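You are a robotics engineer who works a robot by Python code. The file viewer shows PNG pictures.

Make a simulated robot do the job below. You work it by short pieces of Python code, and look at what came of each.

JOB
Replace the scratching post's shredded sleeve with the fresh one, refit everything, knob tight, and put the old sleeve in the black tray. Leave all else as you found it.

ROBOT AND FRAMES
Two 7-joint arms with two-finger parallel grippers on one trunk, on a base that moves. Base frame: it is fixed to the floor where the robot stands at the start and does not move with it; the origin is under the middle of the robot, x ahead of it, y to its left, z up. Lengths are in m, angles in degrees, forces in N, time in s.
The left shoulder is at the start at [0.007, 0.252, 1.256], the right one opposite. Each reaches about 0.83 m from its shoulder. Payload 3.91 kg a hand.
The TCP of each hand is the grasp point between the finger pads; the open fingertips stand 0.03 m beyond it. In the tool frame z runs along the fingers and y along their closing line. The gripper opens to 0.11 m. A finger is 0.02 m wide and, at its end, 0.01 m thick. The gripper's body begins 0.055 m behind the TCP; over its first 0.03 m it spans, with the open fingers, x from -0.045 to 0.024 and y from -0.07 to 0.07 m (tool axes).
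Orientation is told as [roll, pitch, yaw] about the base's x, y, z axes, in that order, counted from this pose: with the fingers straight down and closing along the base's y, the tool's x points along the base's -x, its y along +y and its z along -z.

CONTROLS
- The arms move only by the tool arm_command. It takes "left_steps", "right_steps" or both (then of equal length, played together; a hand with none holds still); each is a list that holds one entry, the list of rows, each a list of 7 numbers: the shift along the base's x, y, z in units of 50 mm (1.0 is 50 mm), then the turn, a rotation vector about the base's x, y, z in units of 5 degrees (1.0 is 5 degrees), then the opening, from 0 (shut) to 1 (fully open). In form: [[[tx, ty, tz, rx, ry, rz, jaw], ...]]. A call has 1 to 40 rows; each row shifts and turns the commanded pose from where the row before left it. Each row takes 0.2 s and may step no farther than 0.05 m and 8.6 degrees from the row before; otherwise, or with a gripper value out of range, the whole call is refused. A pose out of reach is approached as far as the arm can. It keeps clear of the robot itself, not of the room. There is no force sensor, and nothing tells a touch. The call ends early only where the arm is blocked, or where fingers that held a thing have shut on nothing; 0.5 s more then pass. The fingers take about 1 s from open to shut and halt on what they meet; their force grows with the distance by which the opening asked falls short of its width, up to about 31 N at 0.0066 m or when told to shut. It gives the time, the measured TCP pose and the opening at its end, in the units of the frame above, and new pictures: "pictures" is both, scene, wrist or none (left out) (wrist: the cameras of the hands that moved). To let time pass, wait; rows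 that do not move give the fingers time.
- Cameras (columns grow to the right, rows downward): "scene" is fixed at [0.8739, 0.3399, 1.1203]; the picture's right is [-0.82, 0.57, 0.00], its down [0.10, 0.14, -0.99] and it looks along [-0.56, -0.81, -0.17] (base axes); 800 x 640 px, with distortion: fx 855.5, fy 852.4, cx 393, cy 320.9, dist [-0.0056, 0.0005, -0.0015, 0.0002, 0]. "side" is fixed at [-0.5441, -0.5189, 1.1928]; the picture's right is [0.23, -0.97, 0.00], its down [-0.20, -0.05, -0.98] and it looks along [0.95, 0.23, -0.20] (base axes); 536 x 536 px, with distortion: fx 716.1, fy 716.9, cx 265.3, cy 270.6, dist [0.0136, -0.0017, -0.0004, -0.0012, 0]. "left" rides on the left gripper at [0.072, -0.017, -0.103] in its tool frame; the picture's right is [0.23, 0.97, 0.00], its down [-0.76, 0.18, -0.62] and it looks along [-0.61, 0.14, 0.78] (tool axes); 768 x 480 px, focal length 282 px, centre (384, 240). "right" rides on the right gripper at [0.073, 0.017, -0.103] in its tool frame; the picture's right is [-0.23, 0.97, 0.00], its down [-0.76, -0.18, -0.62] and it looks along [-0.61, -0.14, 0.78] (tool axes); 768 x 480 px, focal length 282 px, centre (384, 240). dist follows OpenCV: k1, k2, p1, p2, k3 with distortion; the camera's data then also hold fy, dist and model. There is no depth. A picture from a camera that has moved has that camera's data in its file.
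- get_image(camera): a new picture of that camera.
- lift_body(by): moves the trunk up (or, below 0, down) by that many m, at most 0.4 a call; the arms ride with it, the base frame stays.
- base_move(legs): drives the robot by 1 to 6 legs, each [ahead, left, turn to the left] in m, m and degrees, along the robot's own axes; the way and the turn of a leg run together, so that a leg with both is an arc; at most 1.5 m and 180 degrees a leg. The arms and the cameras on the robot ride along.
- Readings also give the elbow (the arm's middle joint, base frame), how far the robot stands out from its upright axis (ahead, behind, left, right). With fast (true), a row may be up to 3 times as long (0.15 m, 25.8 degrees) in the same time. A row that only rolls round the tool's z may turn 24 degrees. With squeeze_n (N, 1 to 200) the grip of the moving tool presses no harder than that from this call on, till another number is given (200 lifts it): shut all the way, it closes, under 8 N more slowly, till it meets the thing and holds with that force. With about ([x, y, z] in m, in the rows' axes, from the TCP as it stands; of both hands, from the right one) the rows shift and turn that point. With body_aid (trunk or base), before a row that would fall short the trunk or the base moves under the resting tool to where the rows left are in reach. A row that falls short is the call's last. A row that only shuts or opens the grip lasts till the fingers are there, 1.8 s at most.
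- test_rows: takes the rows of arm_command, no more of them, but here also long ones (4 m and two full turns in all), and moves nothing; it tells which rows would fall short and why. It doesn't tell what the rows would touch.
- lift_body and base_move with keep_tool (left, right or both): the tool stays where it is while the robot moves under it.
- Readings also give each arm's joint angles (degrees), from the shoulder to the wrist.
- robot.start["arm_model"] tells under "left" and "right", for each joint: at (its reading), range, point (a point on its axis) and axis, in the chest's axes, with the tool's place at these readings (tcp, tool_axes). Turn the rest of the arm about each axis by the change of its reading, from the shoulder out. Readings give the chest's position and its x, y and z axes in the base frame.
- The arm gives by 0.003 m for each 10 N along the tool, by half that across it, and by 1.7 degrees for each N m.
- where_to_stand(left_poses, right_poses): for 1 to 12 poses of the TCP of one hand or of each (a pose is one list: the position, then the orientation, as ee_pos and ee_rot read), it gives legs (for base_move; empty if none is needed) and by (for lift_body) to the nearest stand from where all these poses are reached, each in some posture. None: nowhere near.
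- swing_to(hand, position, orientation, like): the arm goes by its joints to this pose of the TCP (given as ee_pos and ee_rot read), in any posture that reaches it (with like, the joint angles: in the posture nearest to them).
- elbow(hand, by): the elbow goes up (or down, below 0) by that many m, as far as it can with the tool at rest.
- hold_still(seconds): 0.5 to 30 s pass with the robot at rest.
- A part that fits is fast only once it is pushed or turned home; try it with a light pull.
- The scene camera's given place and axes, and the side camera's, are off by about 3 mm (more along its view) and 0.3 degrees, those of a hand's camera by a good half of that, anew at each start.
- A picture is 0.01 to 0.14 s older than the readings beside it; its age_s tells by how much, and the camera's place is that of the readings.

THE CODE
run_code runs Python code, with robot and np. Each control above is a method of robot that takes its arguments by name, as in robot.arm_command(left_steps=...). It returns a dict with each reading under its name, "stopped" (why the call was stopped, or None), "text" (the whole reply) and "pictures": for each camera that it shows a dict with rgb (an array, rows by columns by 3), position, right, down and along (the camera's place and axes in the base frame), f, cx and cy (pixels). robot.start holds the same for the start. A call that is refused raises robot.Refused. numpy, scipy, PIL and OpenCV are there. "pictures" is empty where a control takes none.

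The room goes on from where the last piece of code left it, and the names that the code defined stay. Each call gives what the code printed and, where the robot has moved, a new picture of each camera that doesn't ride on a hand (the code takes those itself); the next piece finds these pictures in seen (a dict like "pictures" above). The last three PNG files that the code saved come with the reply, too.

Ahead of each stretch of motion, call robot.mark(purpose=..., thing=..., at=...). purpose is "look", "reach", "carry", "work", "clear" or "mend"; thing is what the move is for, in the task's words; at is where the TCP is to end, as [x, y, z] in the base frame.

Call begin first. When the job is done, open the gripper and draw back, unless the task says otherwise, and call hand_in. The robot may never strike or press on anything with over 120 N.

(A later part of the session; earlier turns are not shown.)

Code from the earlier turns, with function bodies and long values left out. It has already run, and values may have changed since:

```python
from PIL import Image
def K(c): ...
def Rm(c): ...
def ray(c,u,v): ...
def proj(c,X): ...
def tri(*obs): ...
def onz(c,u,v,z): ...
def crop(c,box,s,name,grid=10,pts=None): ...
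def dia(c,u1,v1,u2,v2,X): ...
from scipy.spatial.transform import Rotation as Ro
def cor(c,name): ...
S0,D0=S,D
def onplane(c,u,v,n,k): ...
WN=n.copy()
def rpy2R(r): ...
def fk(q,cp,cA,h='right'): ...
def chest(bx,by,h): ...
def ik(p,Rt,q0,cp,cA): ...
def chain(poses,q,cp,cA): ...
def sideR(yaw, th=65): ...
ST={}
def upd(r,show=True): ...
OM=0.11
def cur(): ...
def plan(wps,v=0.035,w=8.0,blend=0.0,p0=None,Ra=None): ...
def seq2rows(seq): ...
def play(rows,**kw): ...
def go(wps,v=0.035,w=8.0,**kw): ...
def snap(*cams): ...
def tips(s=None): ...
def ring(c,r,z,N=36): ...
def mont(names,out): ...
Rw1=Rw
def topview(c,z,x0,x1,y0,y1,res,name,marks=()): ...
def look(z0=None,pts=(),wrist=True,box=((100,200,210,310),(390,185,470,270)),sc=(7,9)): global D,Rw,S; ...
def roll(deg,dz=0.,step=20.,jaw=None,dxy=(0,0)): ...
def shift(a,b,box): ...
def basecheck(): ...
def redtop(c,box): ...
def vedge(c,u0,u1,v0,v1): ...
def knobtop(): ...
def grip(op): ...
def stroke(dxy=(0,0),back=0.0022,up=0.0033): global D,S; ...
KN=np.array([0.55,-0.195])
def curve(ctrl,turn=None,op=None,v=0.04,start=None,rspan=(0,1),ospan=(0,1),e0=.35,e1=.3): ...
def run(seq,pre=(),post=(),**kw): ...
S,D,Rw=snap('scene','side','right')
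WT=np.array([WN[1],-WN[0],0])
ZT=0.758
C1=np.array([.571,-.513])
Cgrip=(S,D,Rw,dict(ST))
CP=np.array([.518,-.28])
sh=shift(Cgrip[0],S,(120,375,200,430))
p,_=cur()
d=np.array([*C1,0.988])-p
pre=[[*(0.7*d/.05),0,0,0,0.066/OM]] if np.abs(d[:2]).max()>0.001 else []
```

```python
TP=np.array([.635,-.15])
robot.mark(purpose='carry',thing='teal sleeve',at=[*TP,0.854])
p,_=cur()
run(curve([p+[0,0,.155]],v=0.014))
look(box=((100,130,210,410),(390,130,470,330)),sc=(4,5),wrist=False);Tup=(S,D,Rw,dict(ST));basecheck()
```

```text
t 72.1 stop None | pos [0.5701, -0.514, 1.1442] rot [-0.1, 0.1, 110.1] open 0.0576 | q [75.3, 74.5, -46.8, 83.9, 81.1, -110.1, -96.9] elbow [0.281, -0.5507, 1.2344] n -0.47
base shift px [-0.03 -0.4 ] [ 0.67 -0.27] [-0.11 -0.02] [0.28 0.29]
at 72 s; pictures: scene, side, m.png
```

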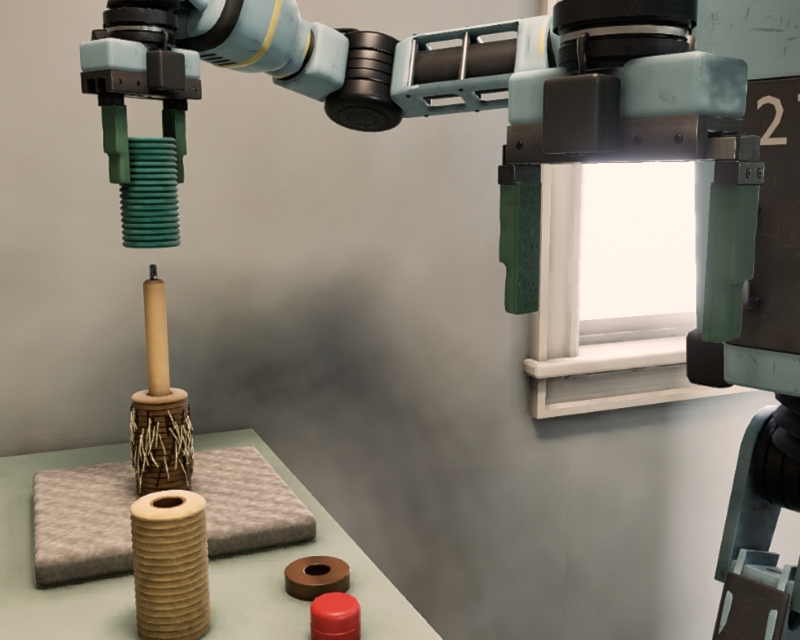

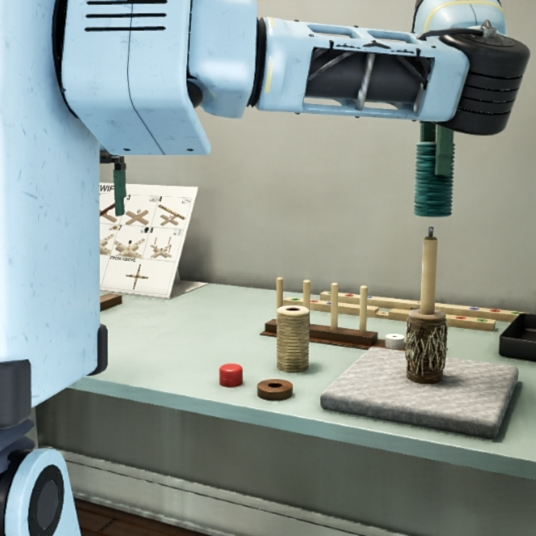

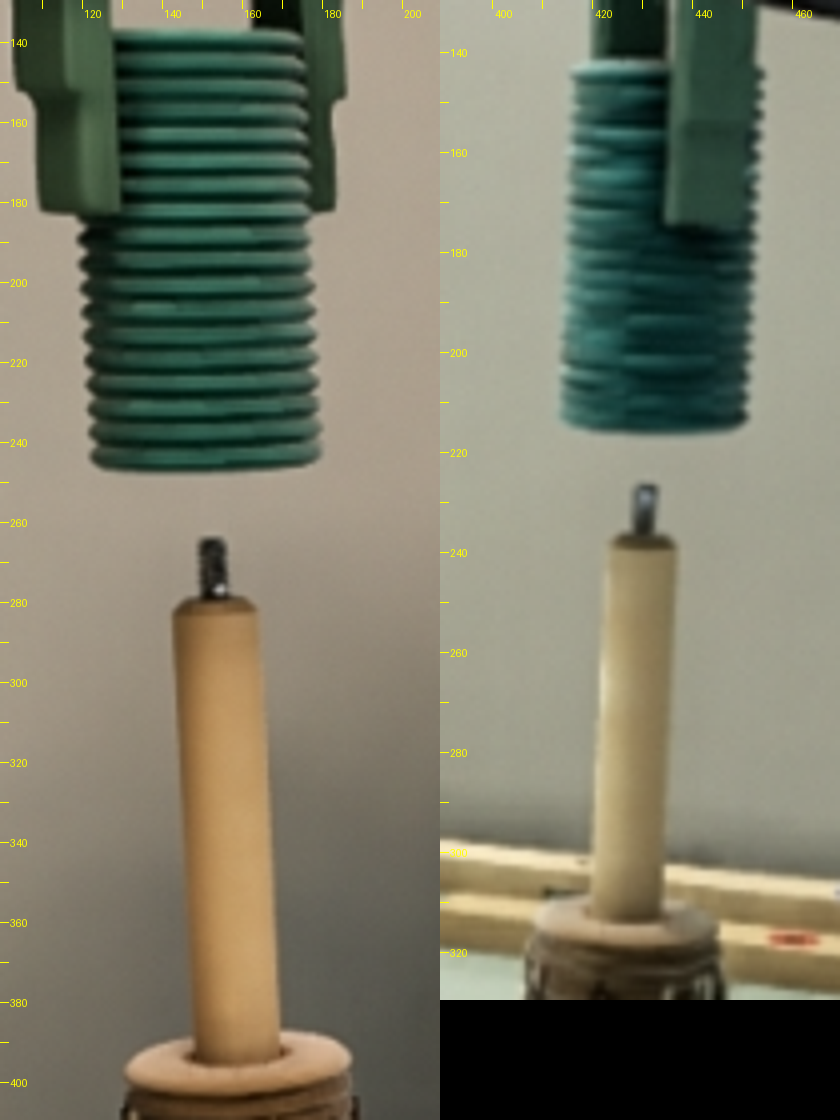

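```python
FR=np.array([.649,-.284])
a=curve([[.58,-.33,1.14],[*TP,1.04],[*TP,.865]],turn=[0,0,130])
print('min gap over fresh',min([s[0][2]-.096-.866 for s in a if np.linalg.norm(s[0][:2]-FR)<.085] or [9]))
b=curve([[*TP,ZT+0.0952]],start=a[-1],v=0.007)
run(a+b[1:]);Tpark=dict(ST);i1,=snap('right')
S,D=snap('scene','side');u,v=proj(D,[*TP,.79])[0].astype(int);crop(D,(u-50,v-70,u+70,v+40),7,'a.png',pts=proj(D,ring(TP,.0285,ZT)))
```

```text
min gap over fresh 0.07359035961111138
t 75.9 stop None | pos [0.6346, -0.1493, 0.8532] rot [0.0, 0.1, 129.7] open 0.0576 | q [65.8, 28.7, -71.6, 70.8, 62.7, -82.2, -82.6] elbow [0.4096, -0.3517, 1.1026] n -0.25
at 76 s; pictures: scene, side, a.png
```

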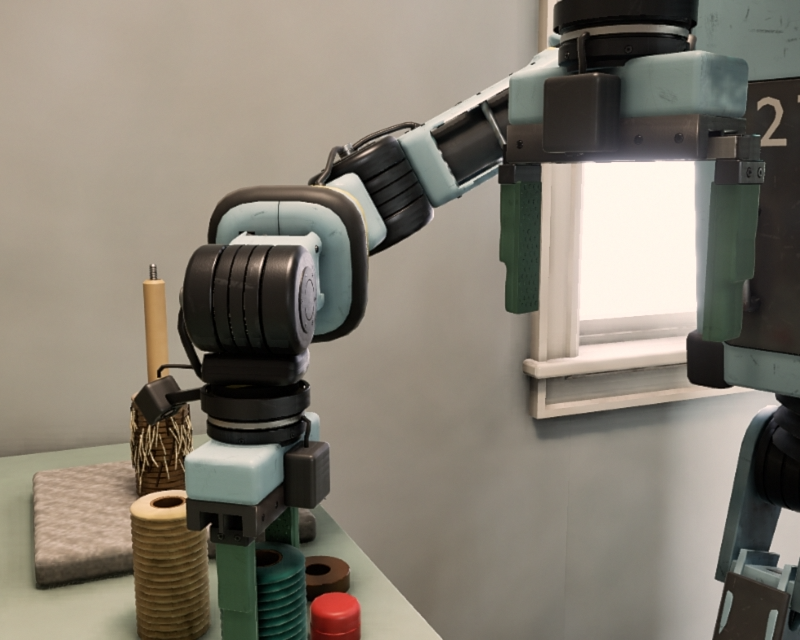

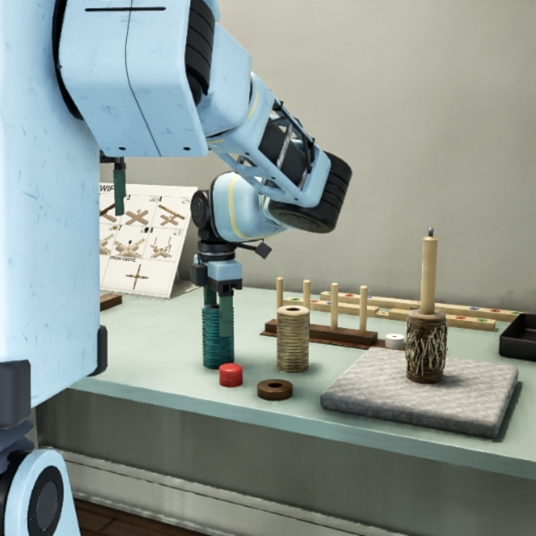

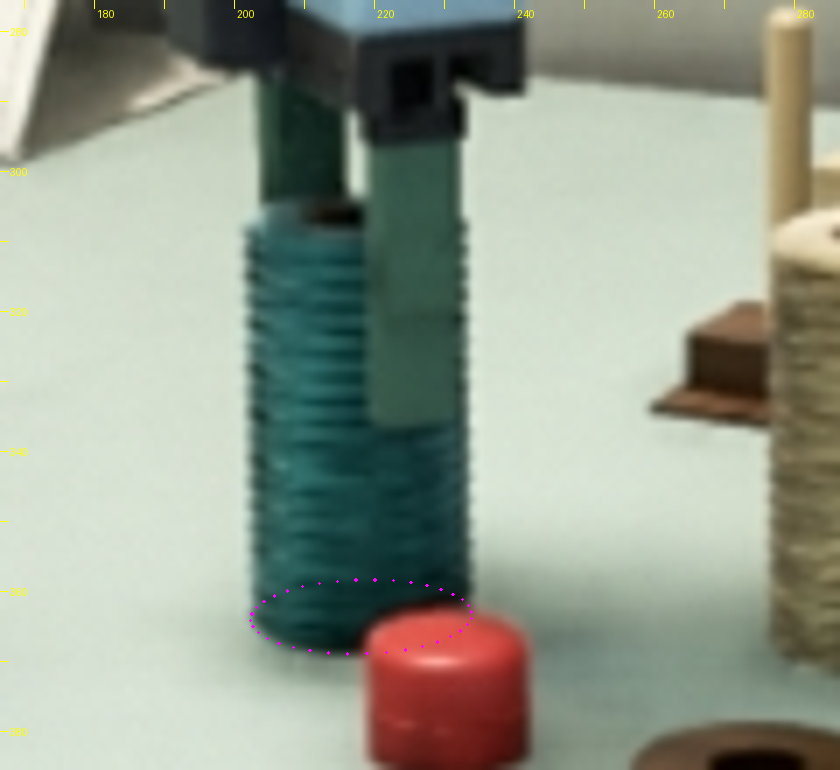

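```python
def boxpts(x,y,z,n=5): return np.array(np.meshgrid(np.linspace(*x,n),np.linspace(*y,n+2),np.linspace(*z,n))).reshape(3,-1).T
def handpts(o):
    return np.vstack([boxpts((-.01,.01),(o/2,o/2+.015),(-.055,.03)),boxpts((-.01,.01),(-o/2-.015,-o/2),(-.055,.03)),boxpts((-.045,.026),(-.07,.07),(-.115,-.055)),boxpts((.06,.11),(-.01,.045),(-.145,-.095)),boxpts((-.05,.05),(-.05,.05),(-.24,-.115))])
OBS={'fresh':(FR,.029,.867),'teal':(TP,.029,.868),'rod':(C1,.011,1.03),'old':(C1,.031,.893),'knob':(KN,.02,.788),'cap':(CP,.029,.775),'plate':(C1,.17,.784),'peg':(np.array([.835,-.37]),.01,.875),'peg2':(np.array([.85,-.31]),.01,.875)}
def clear(seq,skip=()):
    out={}
    for k,(c,r,zt) in OBS.items():
        if k in skip: continue
        m=9
        for p,Rt,j in seq:
            X=p+handpts(j*OM)@Rt.T;a=np.hypot(*(X[:,:2]-c).T)-r;b=X[:,2]-zt
            m=min(m,np.where((a>0)&(b>0),np.hypot(a,b),np.maximum(a,b)).min())
        out[k]=round(float(m),3)
    print('clearance',out);return min(out.values())
def dirv(y): return np.array([np.cos(np.radians(y)),np.sin(np.radians(y)),0])
robot.mark(purpose='clear',thing='teal sleeve',at=[*TP,0.92])
play(grip(0.082));i2,=snap('right');print('teal moved at release',shift(i1,i2,(345,100,425,260)))
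a=curve([[*cur()[0][:2],.915]],e1=1,v=0.03)
G=np.array([*C1,.86]);pre=G-0.075*dirv(-30)+[0,0,.025]
b=curve([[*TP,.99],[.47,-.33,.99],G-.13*dirv(-30)+[0,0,.05],pre],turn=sideR(-30),op=0.09,start=a[-1],e0=.8,rspan=(0.08,1))
seq=a+b[1:]
robot.mark(purpose='reach',thing='shredded sleeve',at=G.tolist())
if clear(seq)>0.008: run(seq)
look(box=((100,300,300,520),(330,260,470,400)),sc=(4,6),pts=ring(C1,.0285,.893)+tips())
```

```text
t 76.5 stop None | pos [0.635, -0.1483, 0.8527] rot [0.0, 0.2, 130.1] open 0.0813 | q [65.7, 28.8, -71.7, 70.9, 62.6, -82.1, -82.9] elbow [0.4089, -0.3522, 1.0976] n -0.25
teal moved at release [0.83 0.8 ]
clearance {'fresh': 0.071, 'teal': 0.011, 'rod': 0.052, 'old': 0.032, 'knob': 0.04, 'cap': 0.102, 'plate': 0.079, 'peg': 0.193, 'peg2': 0.167}
t 80.1 stop None | pos [0.5061, -0.4748, 0.8863] rot [-0.1, 65.1, 150.1] open 0.0908 | q [42.9, 79.6, -89.1, 115.9, -21.0, -73.4, -51.9] elbow [0.2245, -0.5645, 1.182] n -0.50
at 80 s; pictures: scene, side, m.png, r.png
```

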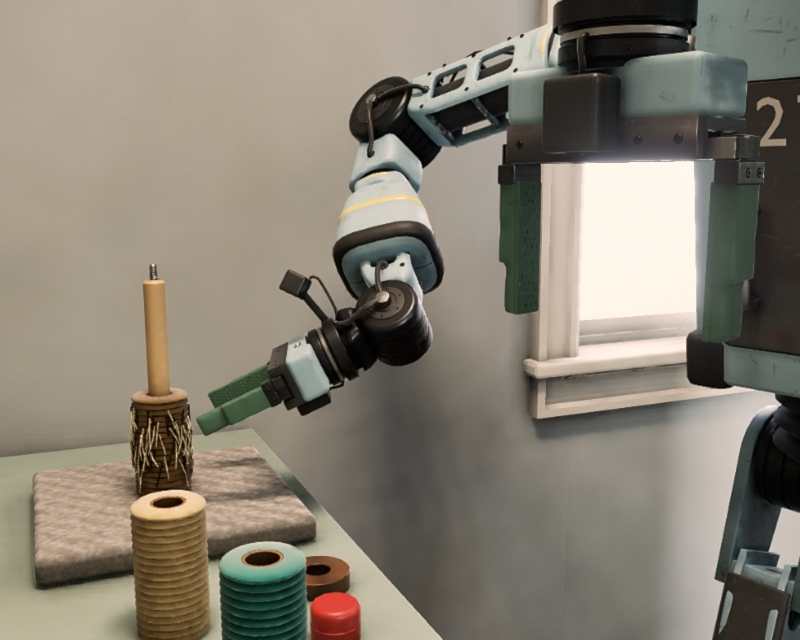

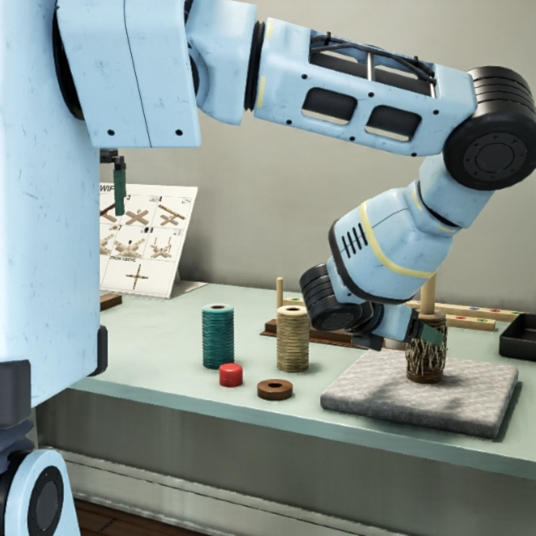

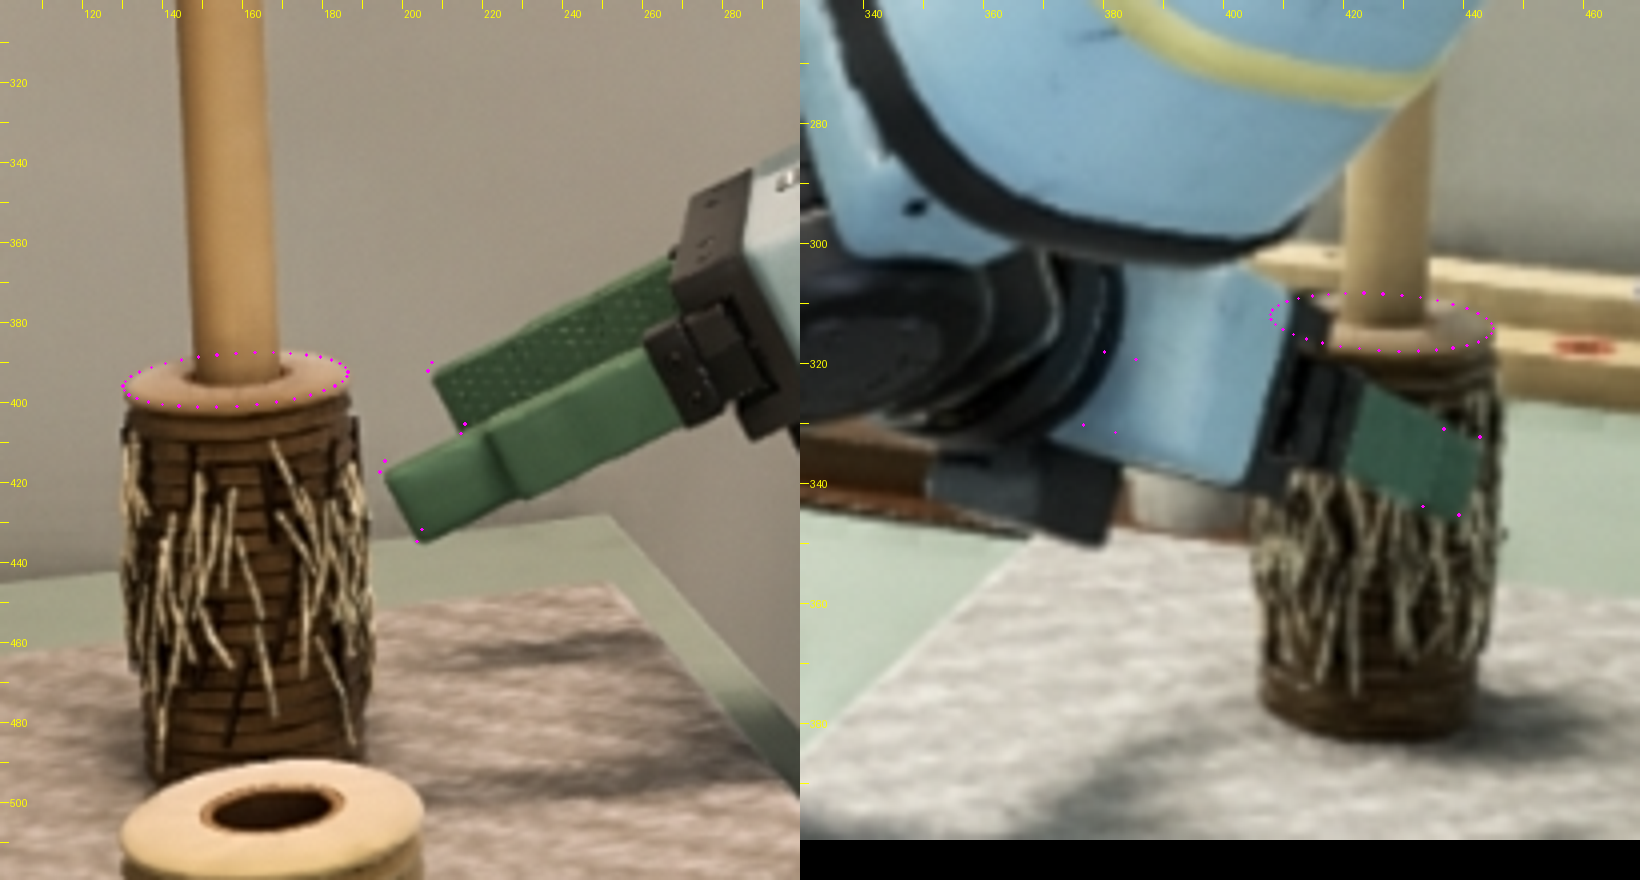

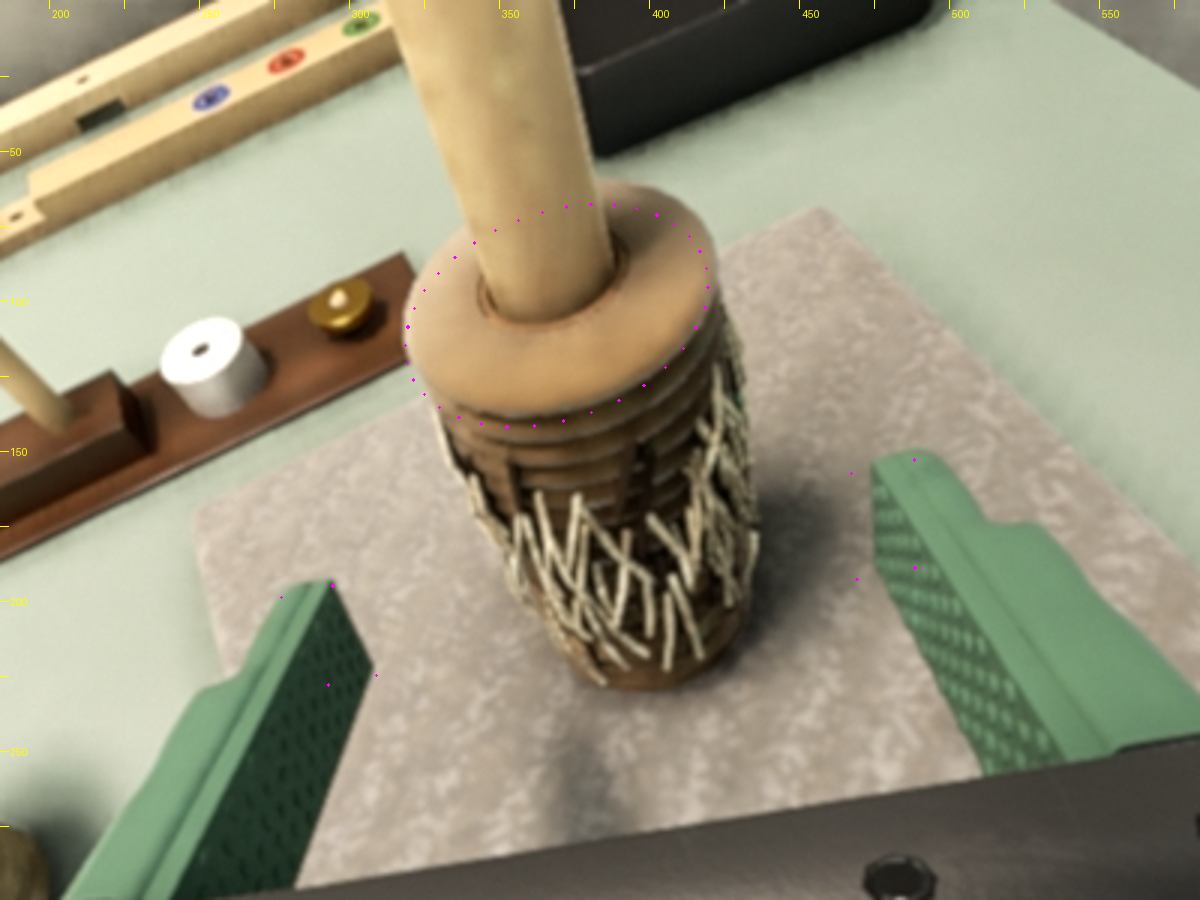

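```python
print('tray near corners',onz(Rw,384,52,ZT),onz(Rw,494,5,ZT))
run(curve([G],op=0.078,v=0.025))
p,_=cur();print('off',(p-G).round(4))
look(box=((100,300,300,520),(330,260,470,400)),sc=(4,6),pts=ring(C1,.0285,.893)+tips())
print(robot.test_rows(right_steps=[seq2rows(curve([p+[0,0,.265]],v=0.016))])['text'])
```

```text
tray near corners [ 0.8081 -0.658   0.758 ] [ 0.7599 -0.8155  0.758 ]
t 81.9 stop None | pos [0.5715, -0.5143, 0.8608] rot [-0.2, 65.2, 150.0] open 0.0774 | q [48.3, 74.0, -90.2, 98.3, -18.7, -61.0, -51.3] elbow [0.2489, -0.5502, 1.1641] n -0.48
off [ 0.0005 -0.0013  0.0008]
every row is in reach
at 82 s; pictures: scene, side, m.png, r.png
```

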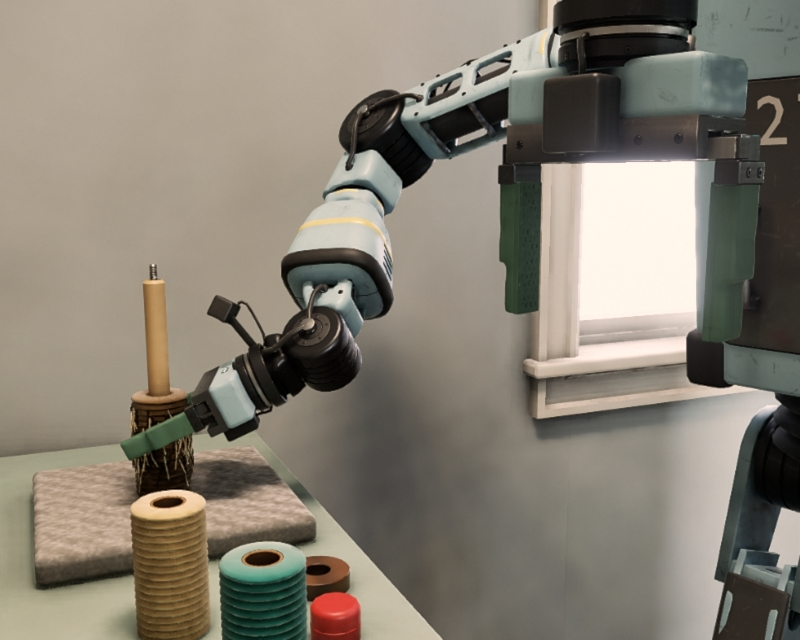

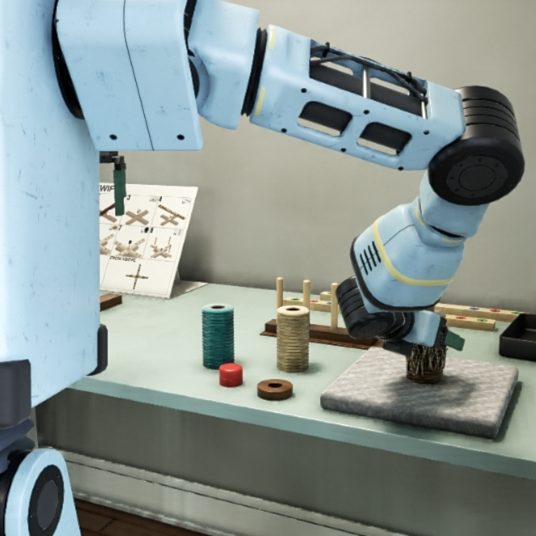

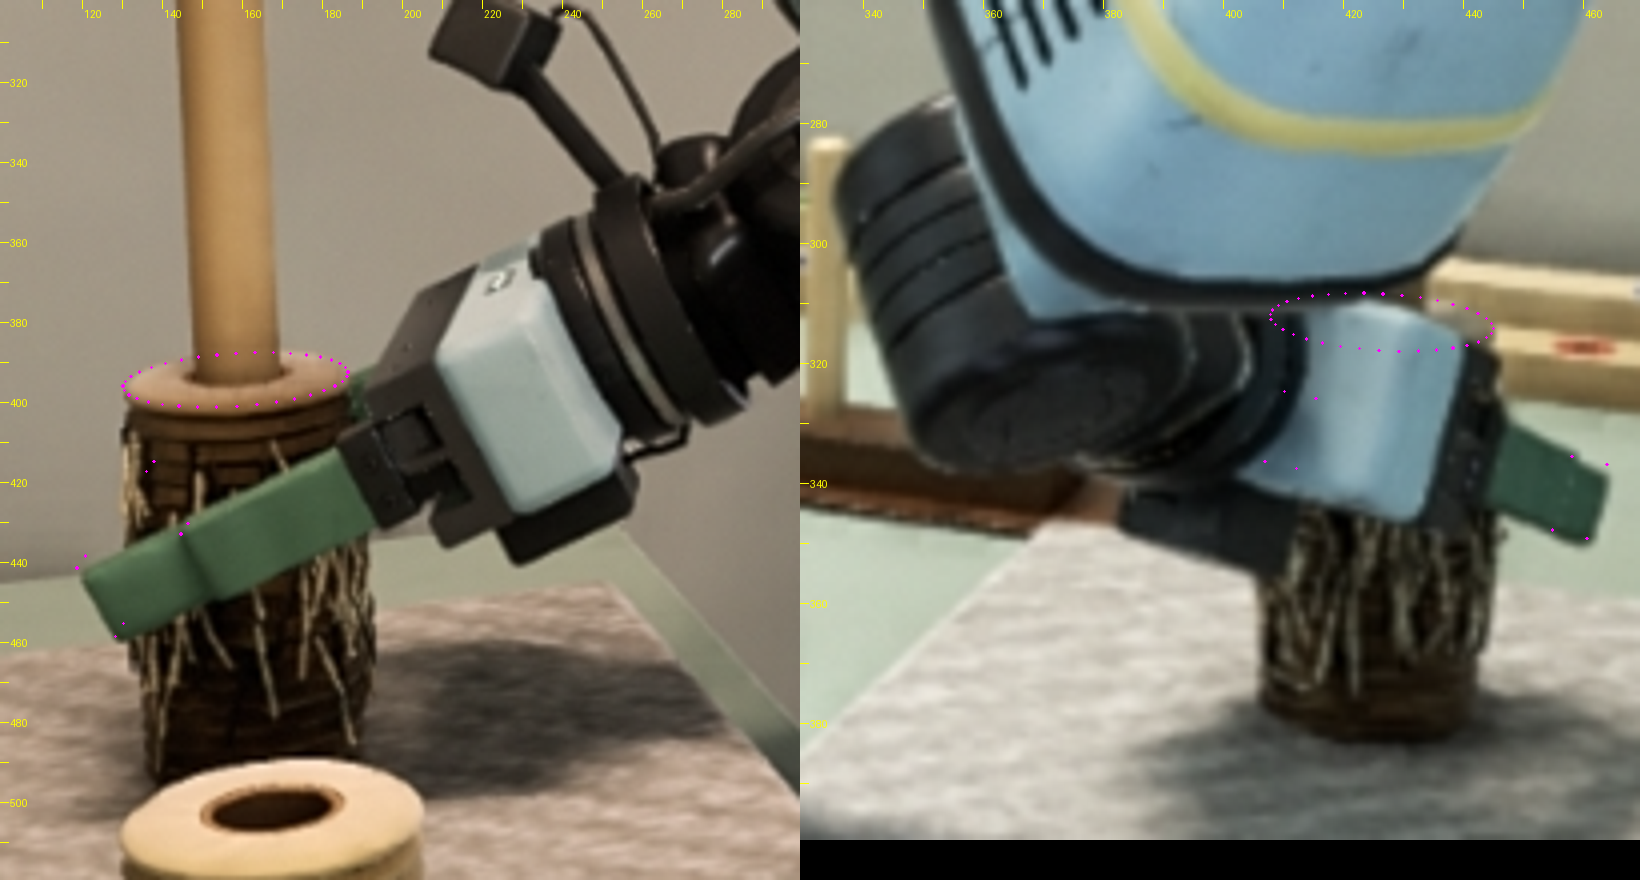

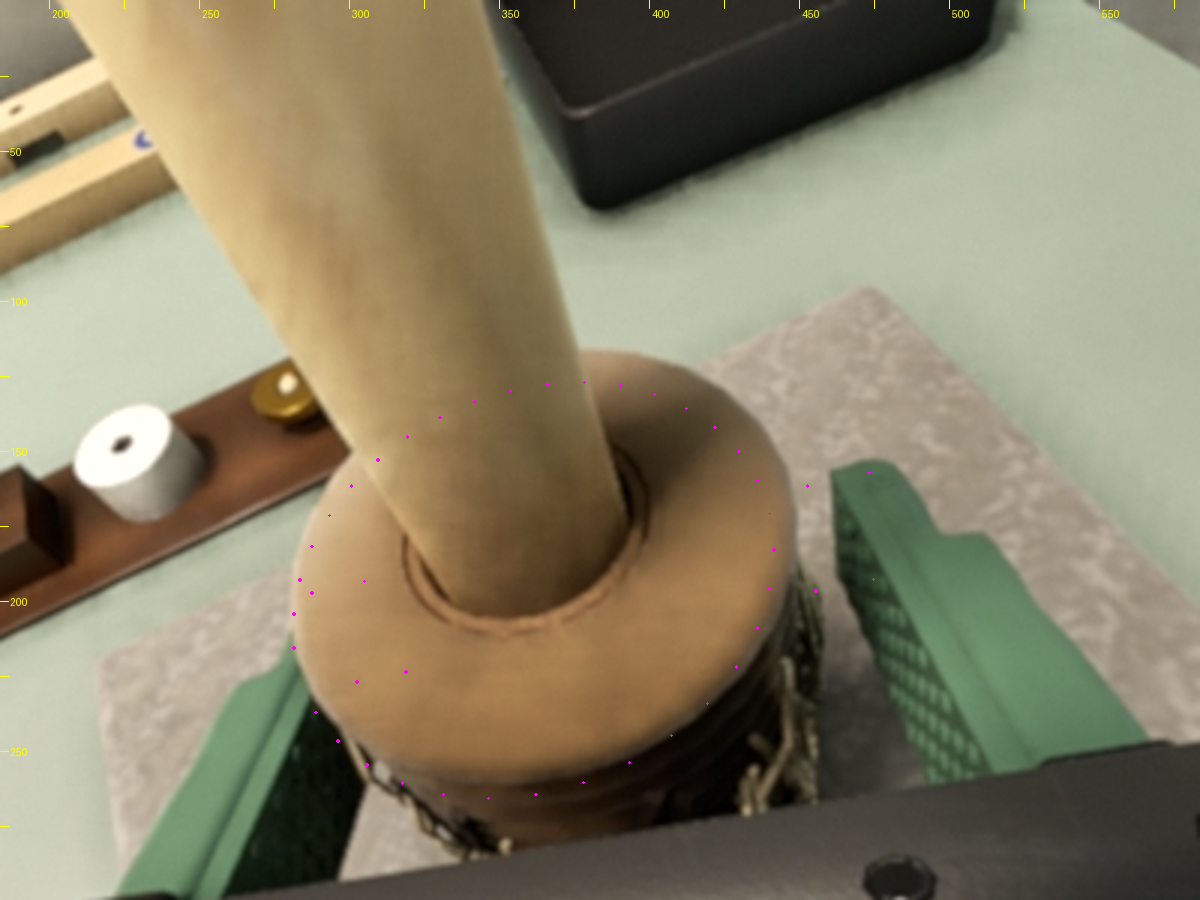

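```python
print('tray near corners',onz(Rw,383,70,ZT),onz(Rw,512,15,ZT))
play(grip(0))
Ogrip=(*snap('scene','side','right'),dict(ST));S,D=Ogrip[:2];basecheck()
TR=np.array([.855,-.745])
robot.mark(purpose='carry',thing='shredded sleeve',at=[*TR,0.84])
p,_=cur()
run(curve([p+[0,0,.09]],v=0.015,e1=.7))
S,D=snap('scene','side');basecheck()
sh=shift(S0,S,(20,555,60,600))
if sh is not None and np.abs(sh).max()<2.5:
    p,_=cur();run(curve([p+[0,0,.178]],v=0.016,e0=.7))
look(box=((90,110,300,410),(350,110,480,330)),sc=(4,5));Oup=(S,D,Rw,dict(ST));basecheck()
Image.fromarray(Rw['rgb']).save('r.png')
```

```text
tray near corners [ 0.8072 -0.6562  0.758 ] [ 0.7593 -0.8144  0.758 ]
t 83.0 stop None | pos [0.5719, -0.5138, 0.8607] rot [-0.4, 65.1, 149.9] open 0.0558 | q [48.3, 74.0, -90.2, 98.3, -18.8, -60.8, -51.3] elbow [0.2489, -0.5502, 1.1641] n -0.48
base shift px [-0.12 -0.48] [ 0.84 -0.4 ] None [0.47 0.36]
t 85.0 stop None | pos [0.5714, -0.5146, 0.9489] rot [-0.5, 65.1, 149.8] open 0.0558 | q [53.1, 84.3, -85.3, 111.9, -9.7, -61.8, -62.1] elbow [0.22, -0.572, 1.2143] n -0.51
base shift px [ 0.34 -0.8 ] [ 1.45 -0.54] None [0.78 0.45]
t 88.0 stop None | pos [0.5715, -0.5148, 1.1282] rot [-0.3, 65.2, 149.8] open 0.0558 | q [69.1, 98.3, -72.3, 126.7, 18.5, -64.3, -88.4] elbow [0.1651, -0.5868, 1.2711] n -0.53
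base shift px [ 0.34 -0.8 ] [ 1.42 -0.6 ] [ 0.77 15.16] [1.8 1.2]
at 88 s; pictures: scene, side, m.png, r.png
```

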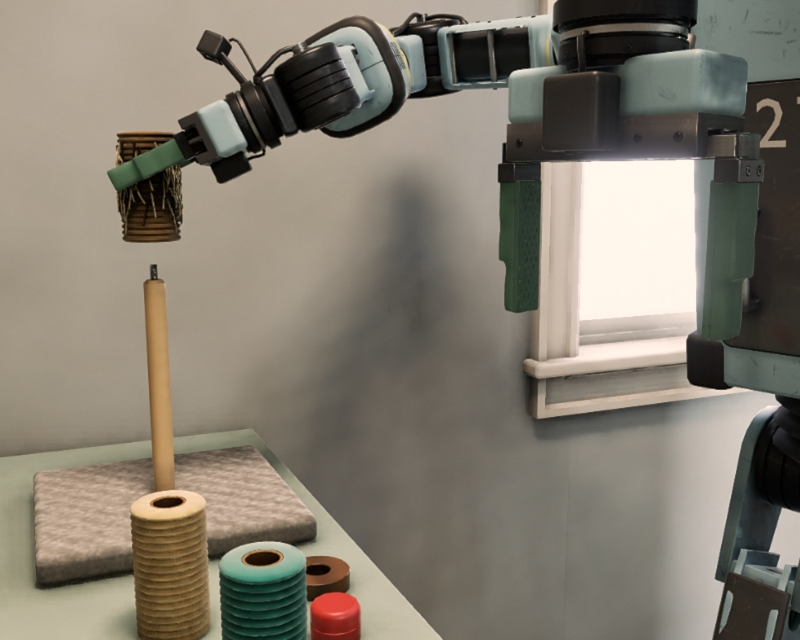

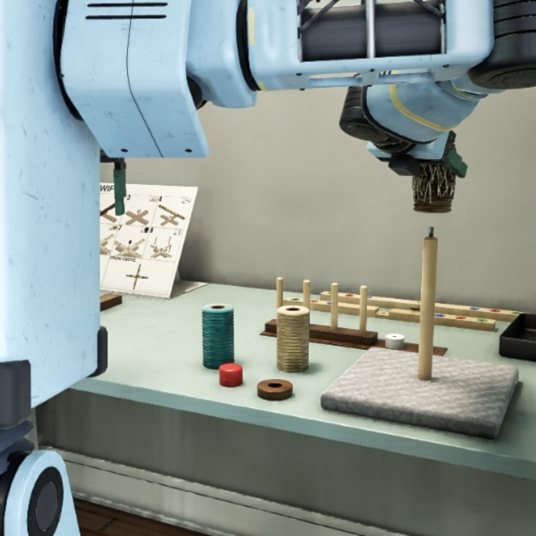

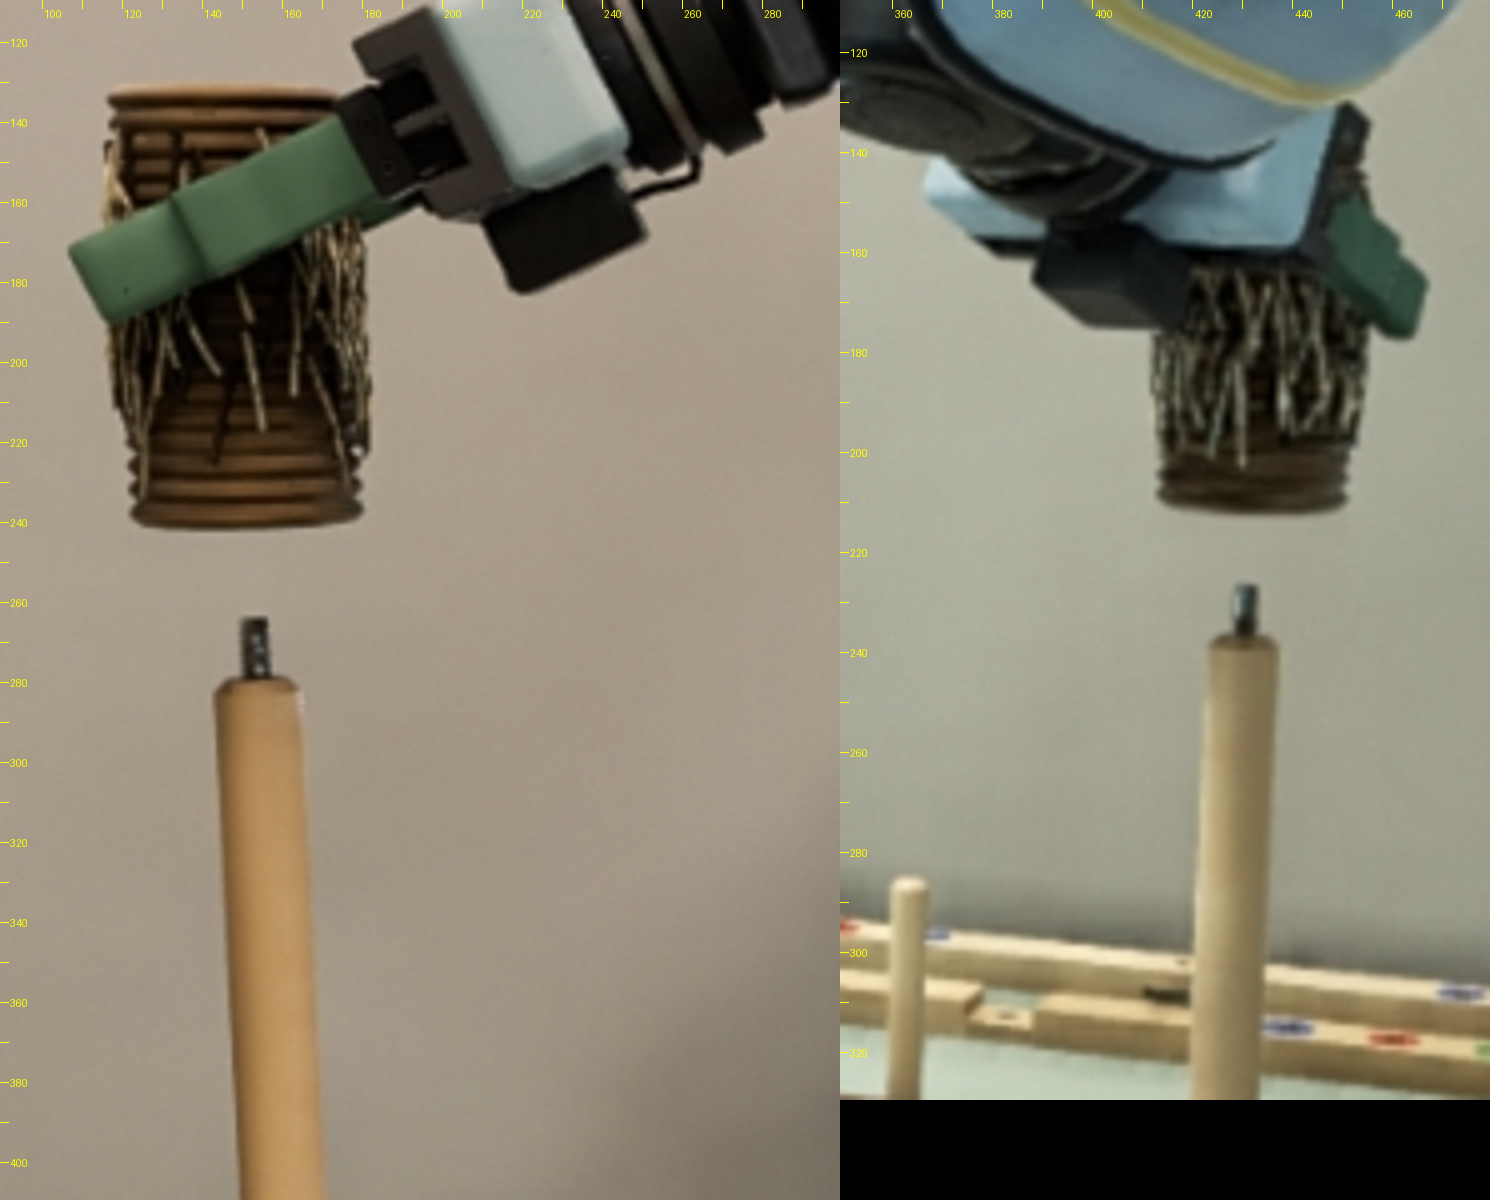

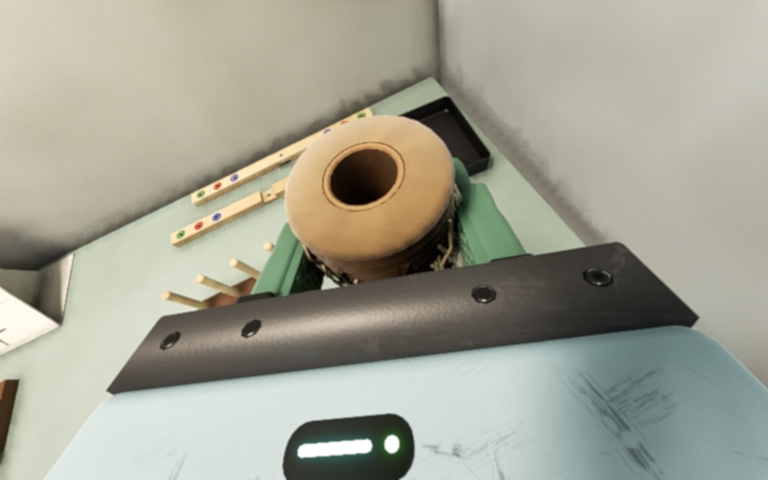

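```python
print('old bottom',tri((S,151,240),(D,431.8,210.3)),'stud',tri((S,153,264.3),(D,431,226.7)))
print('tray far right rim',onz(Rw,448,97,.80),'near right rim',onz(Rw,491,155,.80),'table corner',onz(Rw,432,76,ZT),WN@onz(Rw,432,76,ZT),WN@onz(Rw,583,246,ZT))
def segd(a,b):
    X=a+(b-a)*np.linspace(0,1,30)[:,None];h=np.hypot(*(X[:,:2]-C1).T);dz=np.maximum(X[:,2]-1.03,0);return np.hypot(h,dz).min()
def armclear(q,cp,cA):
    p,Rt,pts=fk(q,cp,cA);return round(segd(pts[1],pts[3])-.07,3),round(segd(pts[3],pts[5])-.075,3),round(WN@pts[3]-.067+.66,3)
cp,cA=np.array(ST['chest position']),ST['chest axes'];q0=np.array(ST['right_joint angles'])
def follow(q,p1,R1,cp,cA,N=5):
    p0,Ra,_=fk(q,cp,cA);rv=Ro.from_matrix(R1@Ra.T).as_rotvec();out=[]
    for s in np.linspace(0,1,N+1)[1:]:
        q,e=ik(p0+(p1-p0)*s,Ro.from_rotvec(rv*s).as_matrix()@Ra,q,cp,cA);out.append((q,e))
    return out
TR=np.array([.838,-.748])
for dt,dn in [(.2,-.03),(.2,-.06),(.22,-.03),(.22,-.05),(.18,-.08),(.22,0)]:
  for yw in (-15,-28):
    dv=WT*dt+WN*dn
    q=follow(q0,np.array([*TR,1.13])-dv,rpy2R(sideR(yw)),cp,cA)[-1][0]
    o=follow(q,np.array([*TR,.836]),rpy2R(sideR(yw)),cp+dv,cA)
    print(dt,dn,yw,'high',armclear(q,cp+dv,cA),'low',armclear(o[-1][0],cp+dv,cA),'err %.1f'%o[-1][1],o[-1][0].round(0),fk(o[-1][0],cp+dv,cA)[2][3].round(2))
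print('knee',tri((S,716,578),(Rw1,205,152)))
for y in(-.05,-.12,-.18): print(y,onplane(S,716,578,np.array([0,1,0]),y),onplane(S,735,440,np.array([0,1,0]),y))
```

```text
old bottom (array([ 0.5712, -0.5136,  1.055 ]), [0.0001, 0.0001]) stud (array([ 0.5703, -0.5136,  1.03  ]), [0.0001, 0.0001])
tray far right rim [ 0.9299 -0.8581  0.8   ] near right rim [ 0.7495 -0.8053  0.8   ] table corner [ 1.0605 -0.9181  0.758 ] -0.6492859417971083 -0.6547307418925989
0.2 -0.03 -15 high (np.float64(0.249), np.float64(0.19), np.float64(0.037)) low (np.float64(0.094), np.float64(0.054), np.float64(0.116)) err 0.1 [ 38.  63. -66.  45. -97. -15.  11.] [ 0.45 -0.6   1.11]
0.2 -0.03 -28 high (np.float64(0.241), np.float64(0.173), np.float64(0.041)) low (np.float64(0.094), np.float64(0.04), np.float64(0.116)) err 0.0 [ 41.  64. -69.  52. -37. -22. -41.] [ 0.46 -0.6   1.11]
0.2 -0.06 -15 high (np.float64(0.254), np.float64(0.195), np.float64(0.008)) low (np.float64(0.121), np.float64(0.076), np.float64(0.082)) err 0.1 [ 31.  63. -53.  52. -76. -12. -17.] [ 0.44 -0.63  1.1 ]
0.2 -0.06 -28 high (np.float64(0.245), np.float64(0.177), np.float64(0.014)) low (np.float64(0.115), np.float64(0.058), np.float64(0.087)) err 0.0 [ 43.  64. -73.  57. -29. -27. -47.] [ 0.46 -0.63  1.12]
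0.22 -0.03 -15 high (np.float64(0.25), np.float64(0.194), np.float64(0.032)) low (np.float64(0.107), np.float64(0.065), np.float64(0.102)) err 0.0 [ 46.  68. -87.  52. -76. -22.   2.] [ 0.47 -0.62  1.14]
0.22 -0.03 -28 high (np.float64(0.241), np.float64(0.176), np.float64(0.034)) low (np.float64(0.105), np.float64(0.05), np.float64(0.103)) err 0.0 [ 43.  68. -79.  59. -35. -27. -36.] [ 0.47 -0.62  1.13]
0.22 -0.05 -15 high (np.float64(0.251), np.float64(0.197), np.float64(0.012)) low (np.float64(0.123), np.float64(0.079), np.float64(0.08)) err 0.0 [ 43.  69. -81.  57. -68. -22. -10.] [ 0.46 -0.64  1.13]
0.22 -0.05 -28 high (np.float64(0.242), np.float64(0.178), np.float64(0.016)) low (np.float64(0.118), np.float64(0.061), np.float64(0.084)) err 0.0 [ 44.  68. -80.  62. -31. -30. -41.] [ 0.47 -0.63  1.13]
0.18 -0.08 -15 high (np.float64(0.258), np.float64(0.194), np.float64(-0.002)) low (np.float64(0.12), np.float64(0.072), np.float64(0.09)) err 0.0 [ 26.  52. -25.  49. -32.  -1. -83.] [ 0.41 -0.61  1.06]
0.18 -0.08 -28 high (np.float64(0.248), np.float64(0.176), np.float64(0.005)) low (np.float64(0.117), np.float64(0.059), np.float64(0.084)) err 0.0 [ 44.  60. -68.  54. -26. -25. -55.] [ 0.44 -0.63  1.1 ]
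0.22 0 -15 high (np.float64(0.249), np.float64(0.191), np.float64(0.063)) low (np.float64(0.078), np.float64(0.04), np.float64(0.141)) err 0.0 [  52.   66. -100.   44.  -85.  -25.   20.] [ 0.49 -0.58  1.14]
0.22 0 -28 high (np.float64(0.238), np.float64(0.172), np.float64(0.063)) low (np.float64(0.084), np.float64(0.031), np.float64(0.134)) err 0.0 [ 42.  67. -78.  52. -44. -23. -27.] [ 0.48 -0.58  1.13]
knee (array([ 0.2317, -0.1598,  0.6727]), [0.0998, 0.0998])
-0.05 [ 0.265 -0.05   0.786] [ 0.252 -0.05   0.905]
-0.12 [ 0.156 -0.12   0.726] [ 0.141 -0.12   0.866]
-0.18 [ 0.062 -0.18   0.675] [ 0.045 -0.18   0.833]
at 88 s; pictures: none, as the robot has not moved
```

```python
HOME=np.array(ST['robot x, y, heading']);print(HOME)
dv=WT*.23-WN*.025
def leg(dv):
    h=np.radians(ST['robot x, y, heading'][2]);return [float(dv[0]*np.cos(h)+dv[1]*np.sin(h)),float(-dv[0]*np.sin(h)+dv[1]*np.cos(h)),0.]
def ac(): 
    r=armclear(ST['right_joint angles'],np.array(ST['chest position']),ST['chest axes']);print('upper arm/forearm to dowel, elbow to wall',[float(x) for x in r]);return r
run(curve([np.array([*TR,1.118])-dv],turn=sideR(-22)))
r=ac()
if r[2]-.025>.02:
    upd(robot.base_move(legs=[leg(dv)]));print(ST['robot x, y, heading']);ac()
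S,D,Rw=snap('scene','side','right');crop(Rw,(184,0,684,350),3,'r.png',grid=25,pts=proj(Rw,ring(TR,.0285,.762)+[[.807,-.656,ZT],[.759,-.815,ZT]]))
```

```text
[ 8.92e-02 -5.20e-03  7.80e+00]
t 89.6 stop None | pos [0.6188, -0.6706, 1.1175] rot [-0.4, 65.0, 157.6] open 0.0558 | q [61.4, 99.4, -68.7, 92.9, 31.8, -24.0, -108.2] elbow [0.1622, -0.585, 1.2792] n -0.53
upper arm/forearm to dowel, elbow to wall [0.41, 0.147, 0.06]
t 92.0 stop None | pos [0.8372, -0.7494, 1.1183] rot [-0.3, 64.9, 157.8] open 0.0558 | q [61.5, 99.4, -68.7, 92.9, 31.7, -24.1, -108.1] elbow [0.3803, -0.6654, 1.2814] n -0.56
[0.3103, -0.0852, 7.8]
upper arm/forearm to dowel, elbow to wall [0.243, 0.18, 0.034]
at 92 s; pictures: scene, side, r.png
```

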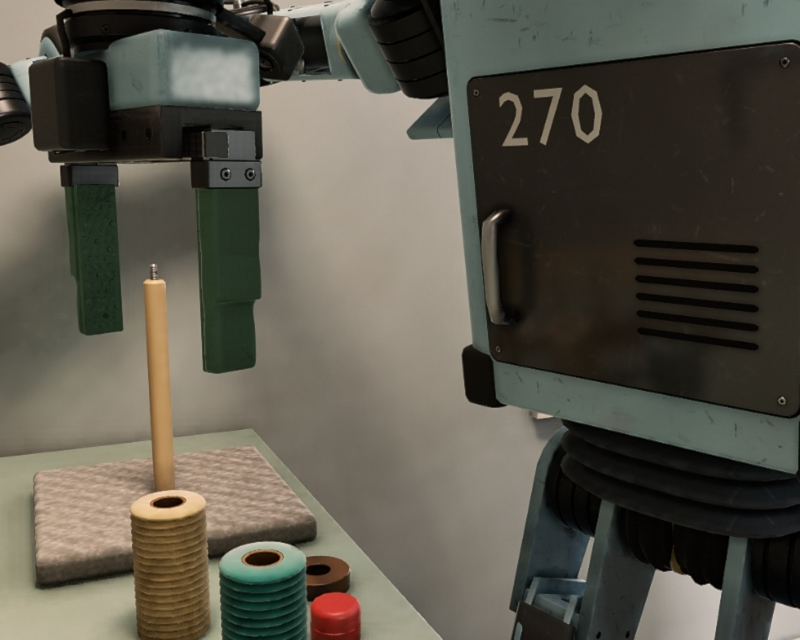

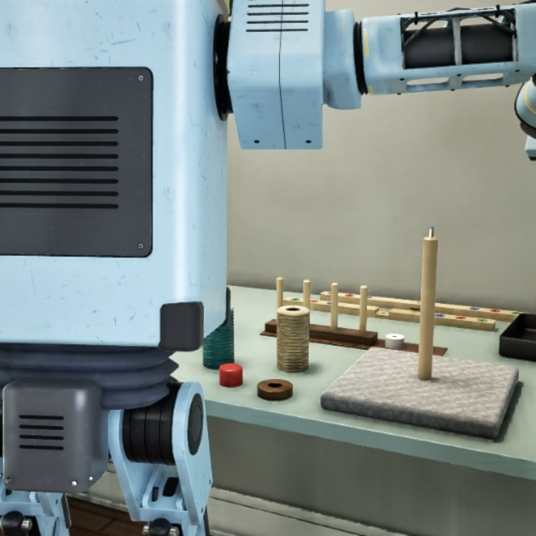

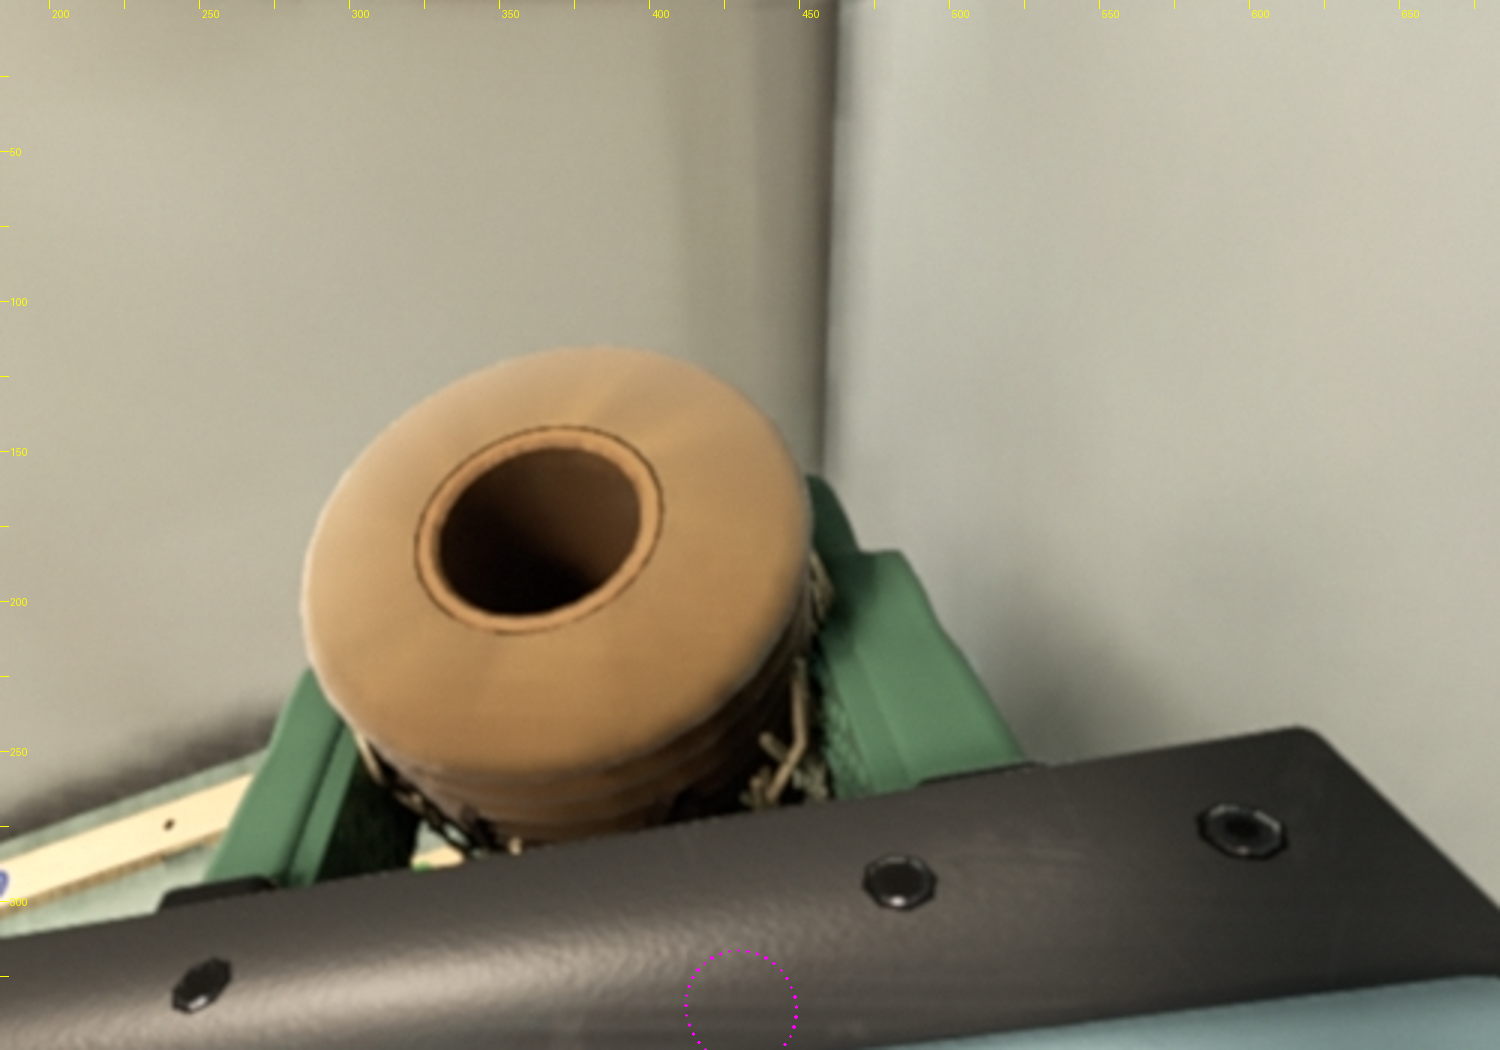

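```python
print('rim',onplane(D0,500,336,np.array([1,0,0]),.805),'floor far',onplane(D0,526,329.5,np.array([1,0,0]),.972),'rim far',onz(D0,520,313.5,.795))
print('rim corner',tri((D0,500.5,336),(Ogrip[2],377,37)))
print(robot.test_rows(right_steps=[seq2rows(curve([[*TR,.832]]))])['text'])
run(curve([[*TR,.93]],v=0.035,e1=.7));r=ac()
if r[1]>0.07: run(curve([[*TR,.85]],v=0.03,e0=.6));r=ac()
S,D,Rw=snap('scene','side','right');crop(Rw,(134,0,684,350),3,'r.png',grid=25,pts=proj(Rw,ring(TR,.0285,.762)+[[.807,-.656,ZT],[.759,-.815,ZT]]))
Lw,=snap('left');Image.fromarray(Lw['rgb']).save('l.png');print(ST['chest position'])
```

```text
rim [ 0.805 -0.648  0.795] floor far [ 0.972 -0.714  0.763] rim far [ 0.9779 -0.7004  0.795 ]
rim corner (array([ 0.8008, -0.6492,  0.7977]), [0.002, 0.002])
every row is in reach
t 93.8 stop None | pos [0.841, -0.7475, 0.9298] rot [-0.3, 64.9, 157.7] open 0.0558 | q [54.5, 83.1, -86.8, 76.4, -29.9, -23.4, -43.0] elbow [0.4476, -0.6461, 1.2061] n -0.53
upper arm/forearm to dowel, elbow to wall [0.177, 0.094, 0.063]
t 94.9 stop None | pos [0.8371, -0.7484, 0.8505] rot [-0.4, 65.0, 157.6] open 0.0558 | q [48.7, 72.7, -89.9, 62.7, -47.6, -26.3, -21.8] elbow [0.4771, -0.6283, 1.1566] n -0.50
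upper arm/forearm to dowel, elbow to wall [0.125, 0.067, 0.091]
[0.2972, -0.0863, 1.2584]
at 95 s; pictures: scene, side, r.png, l.png
```

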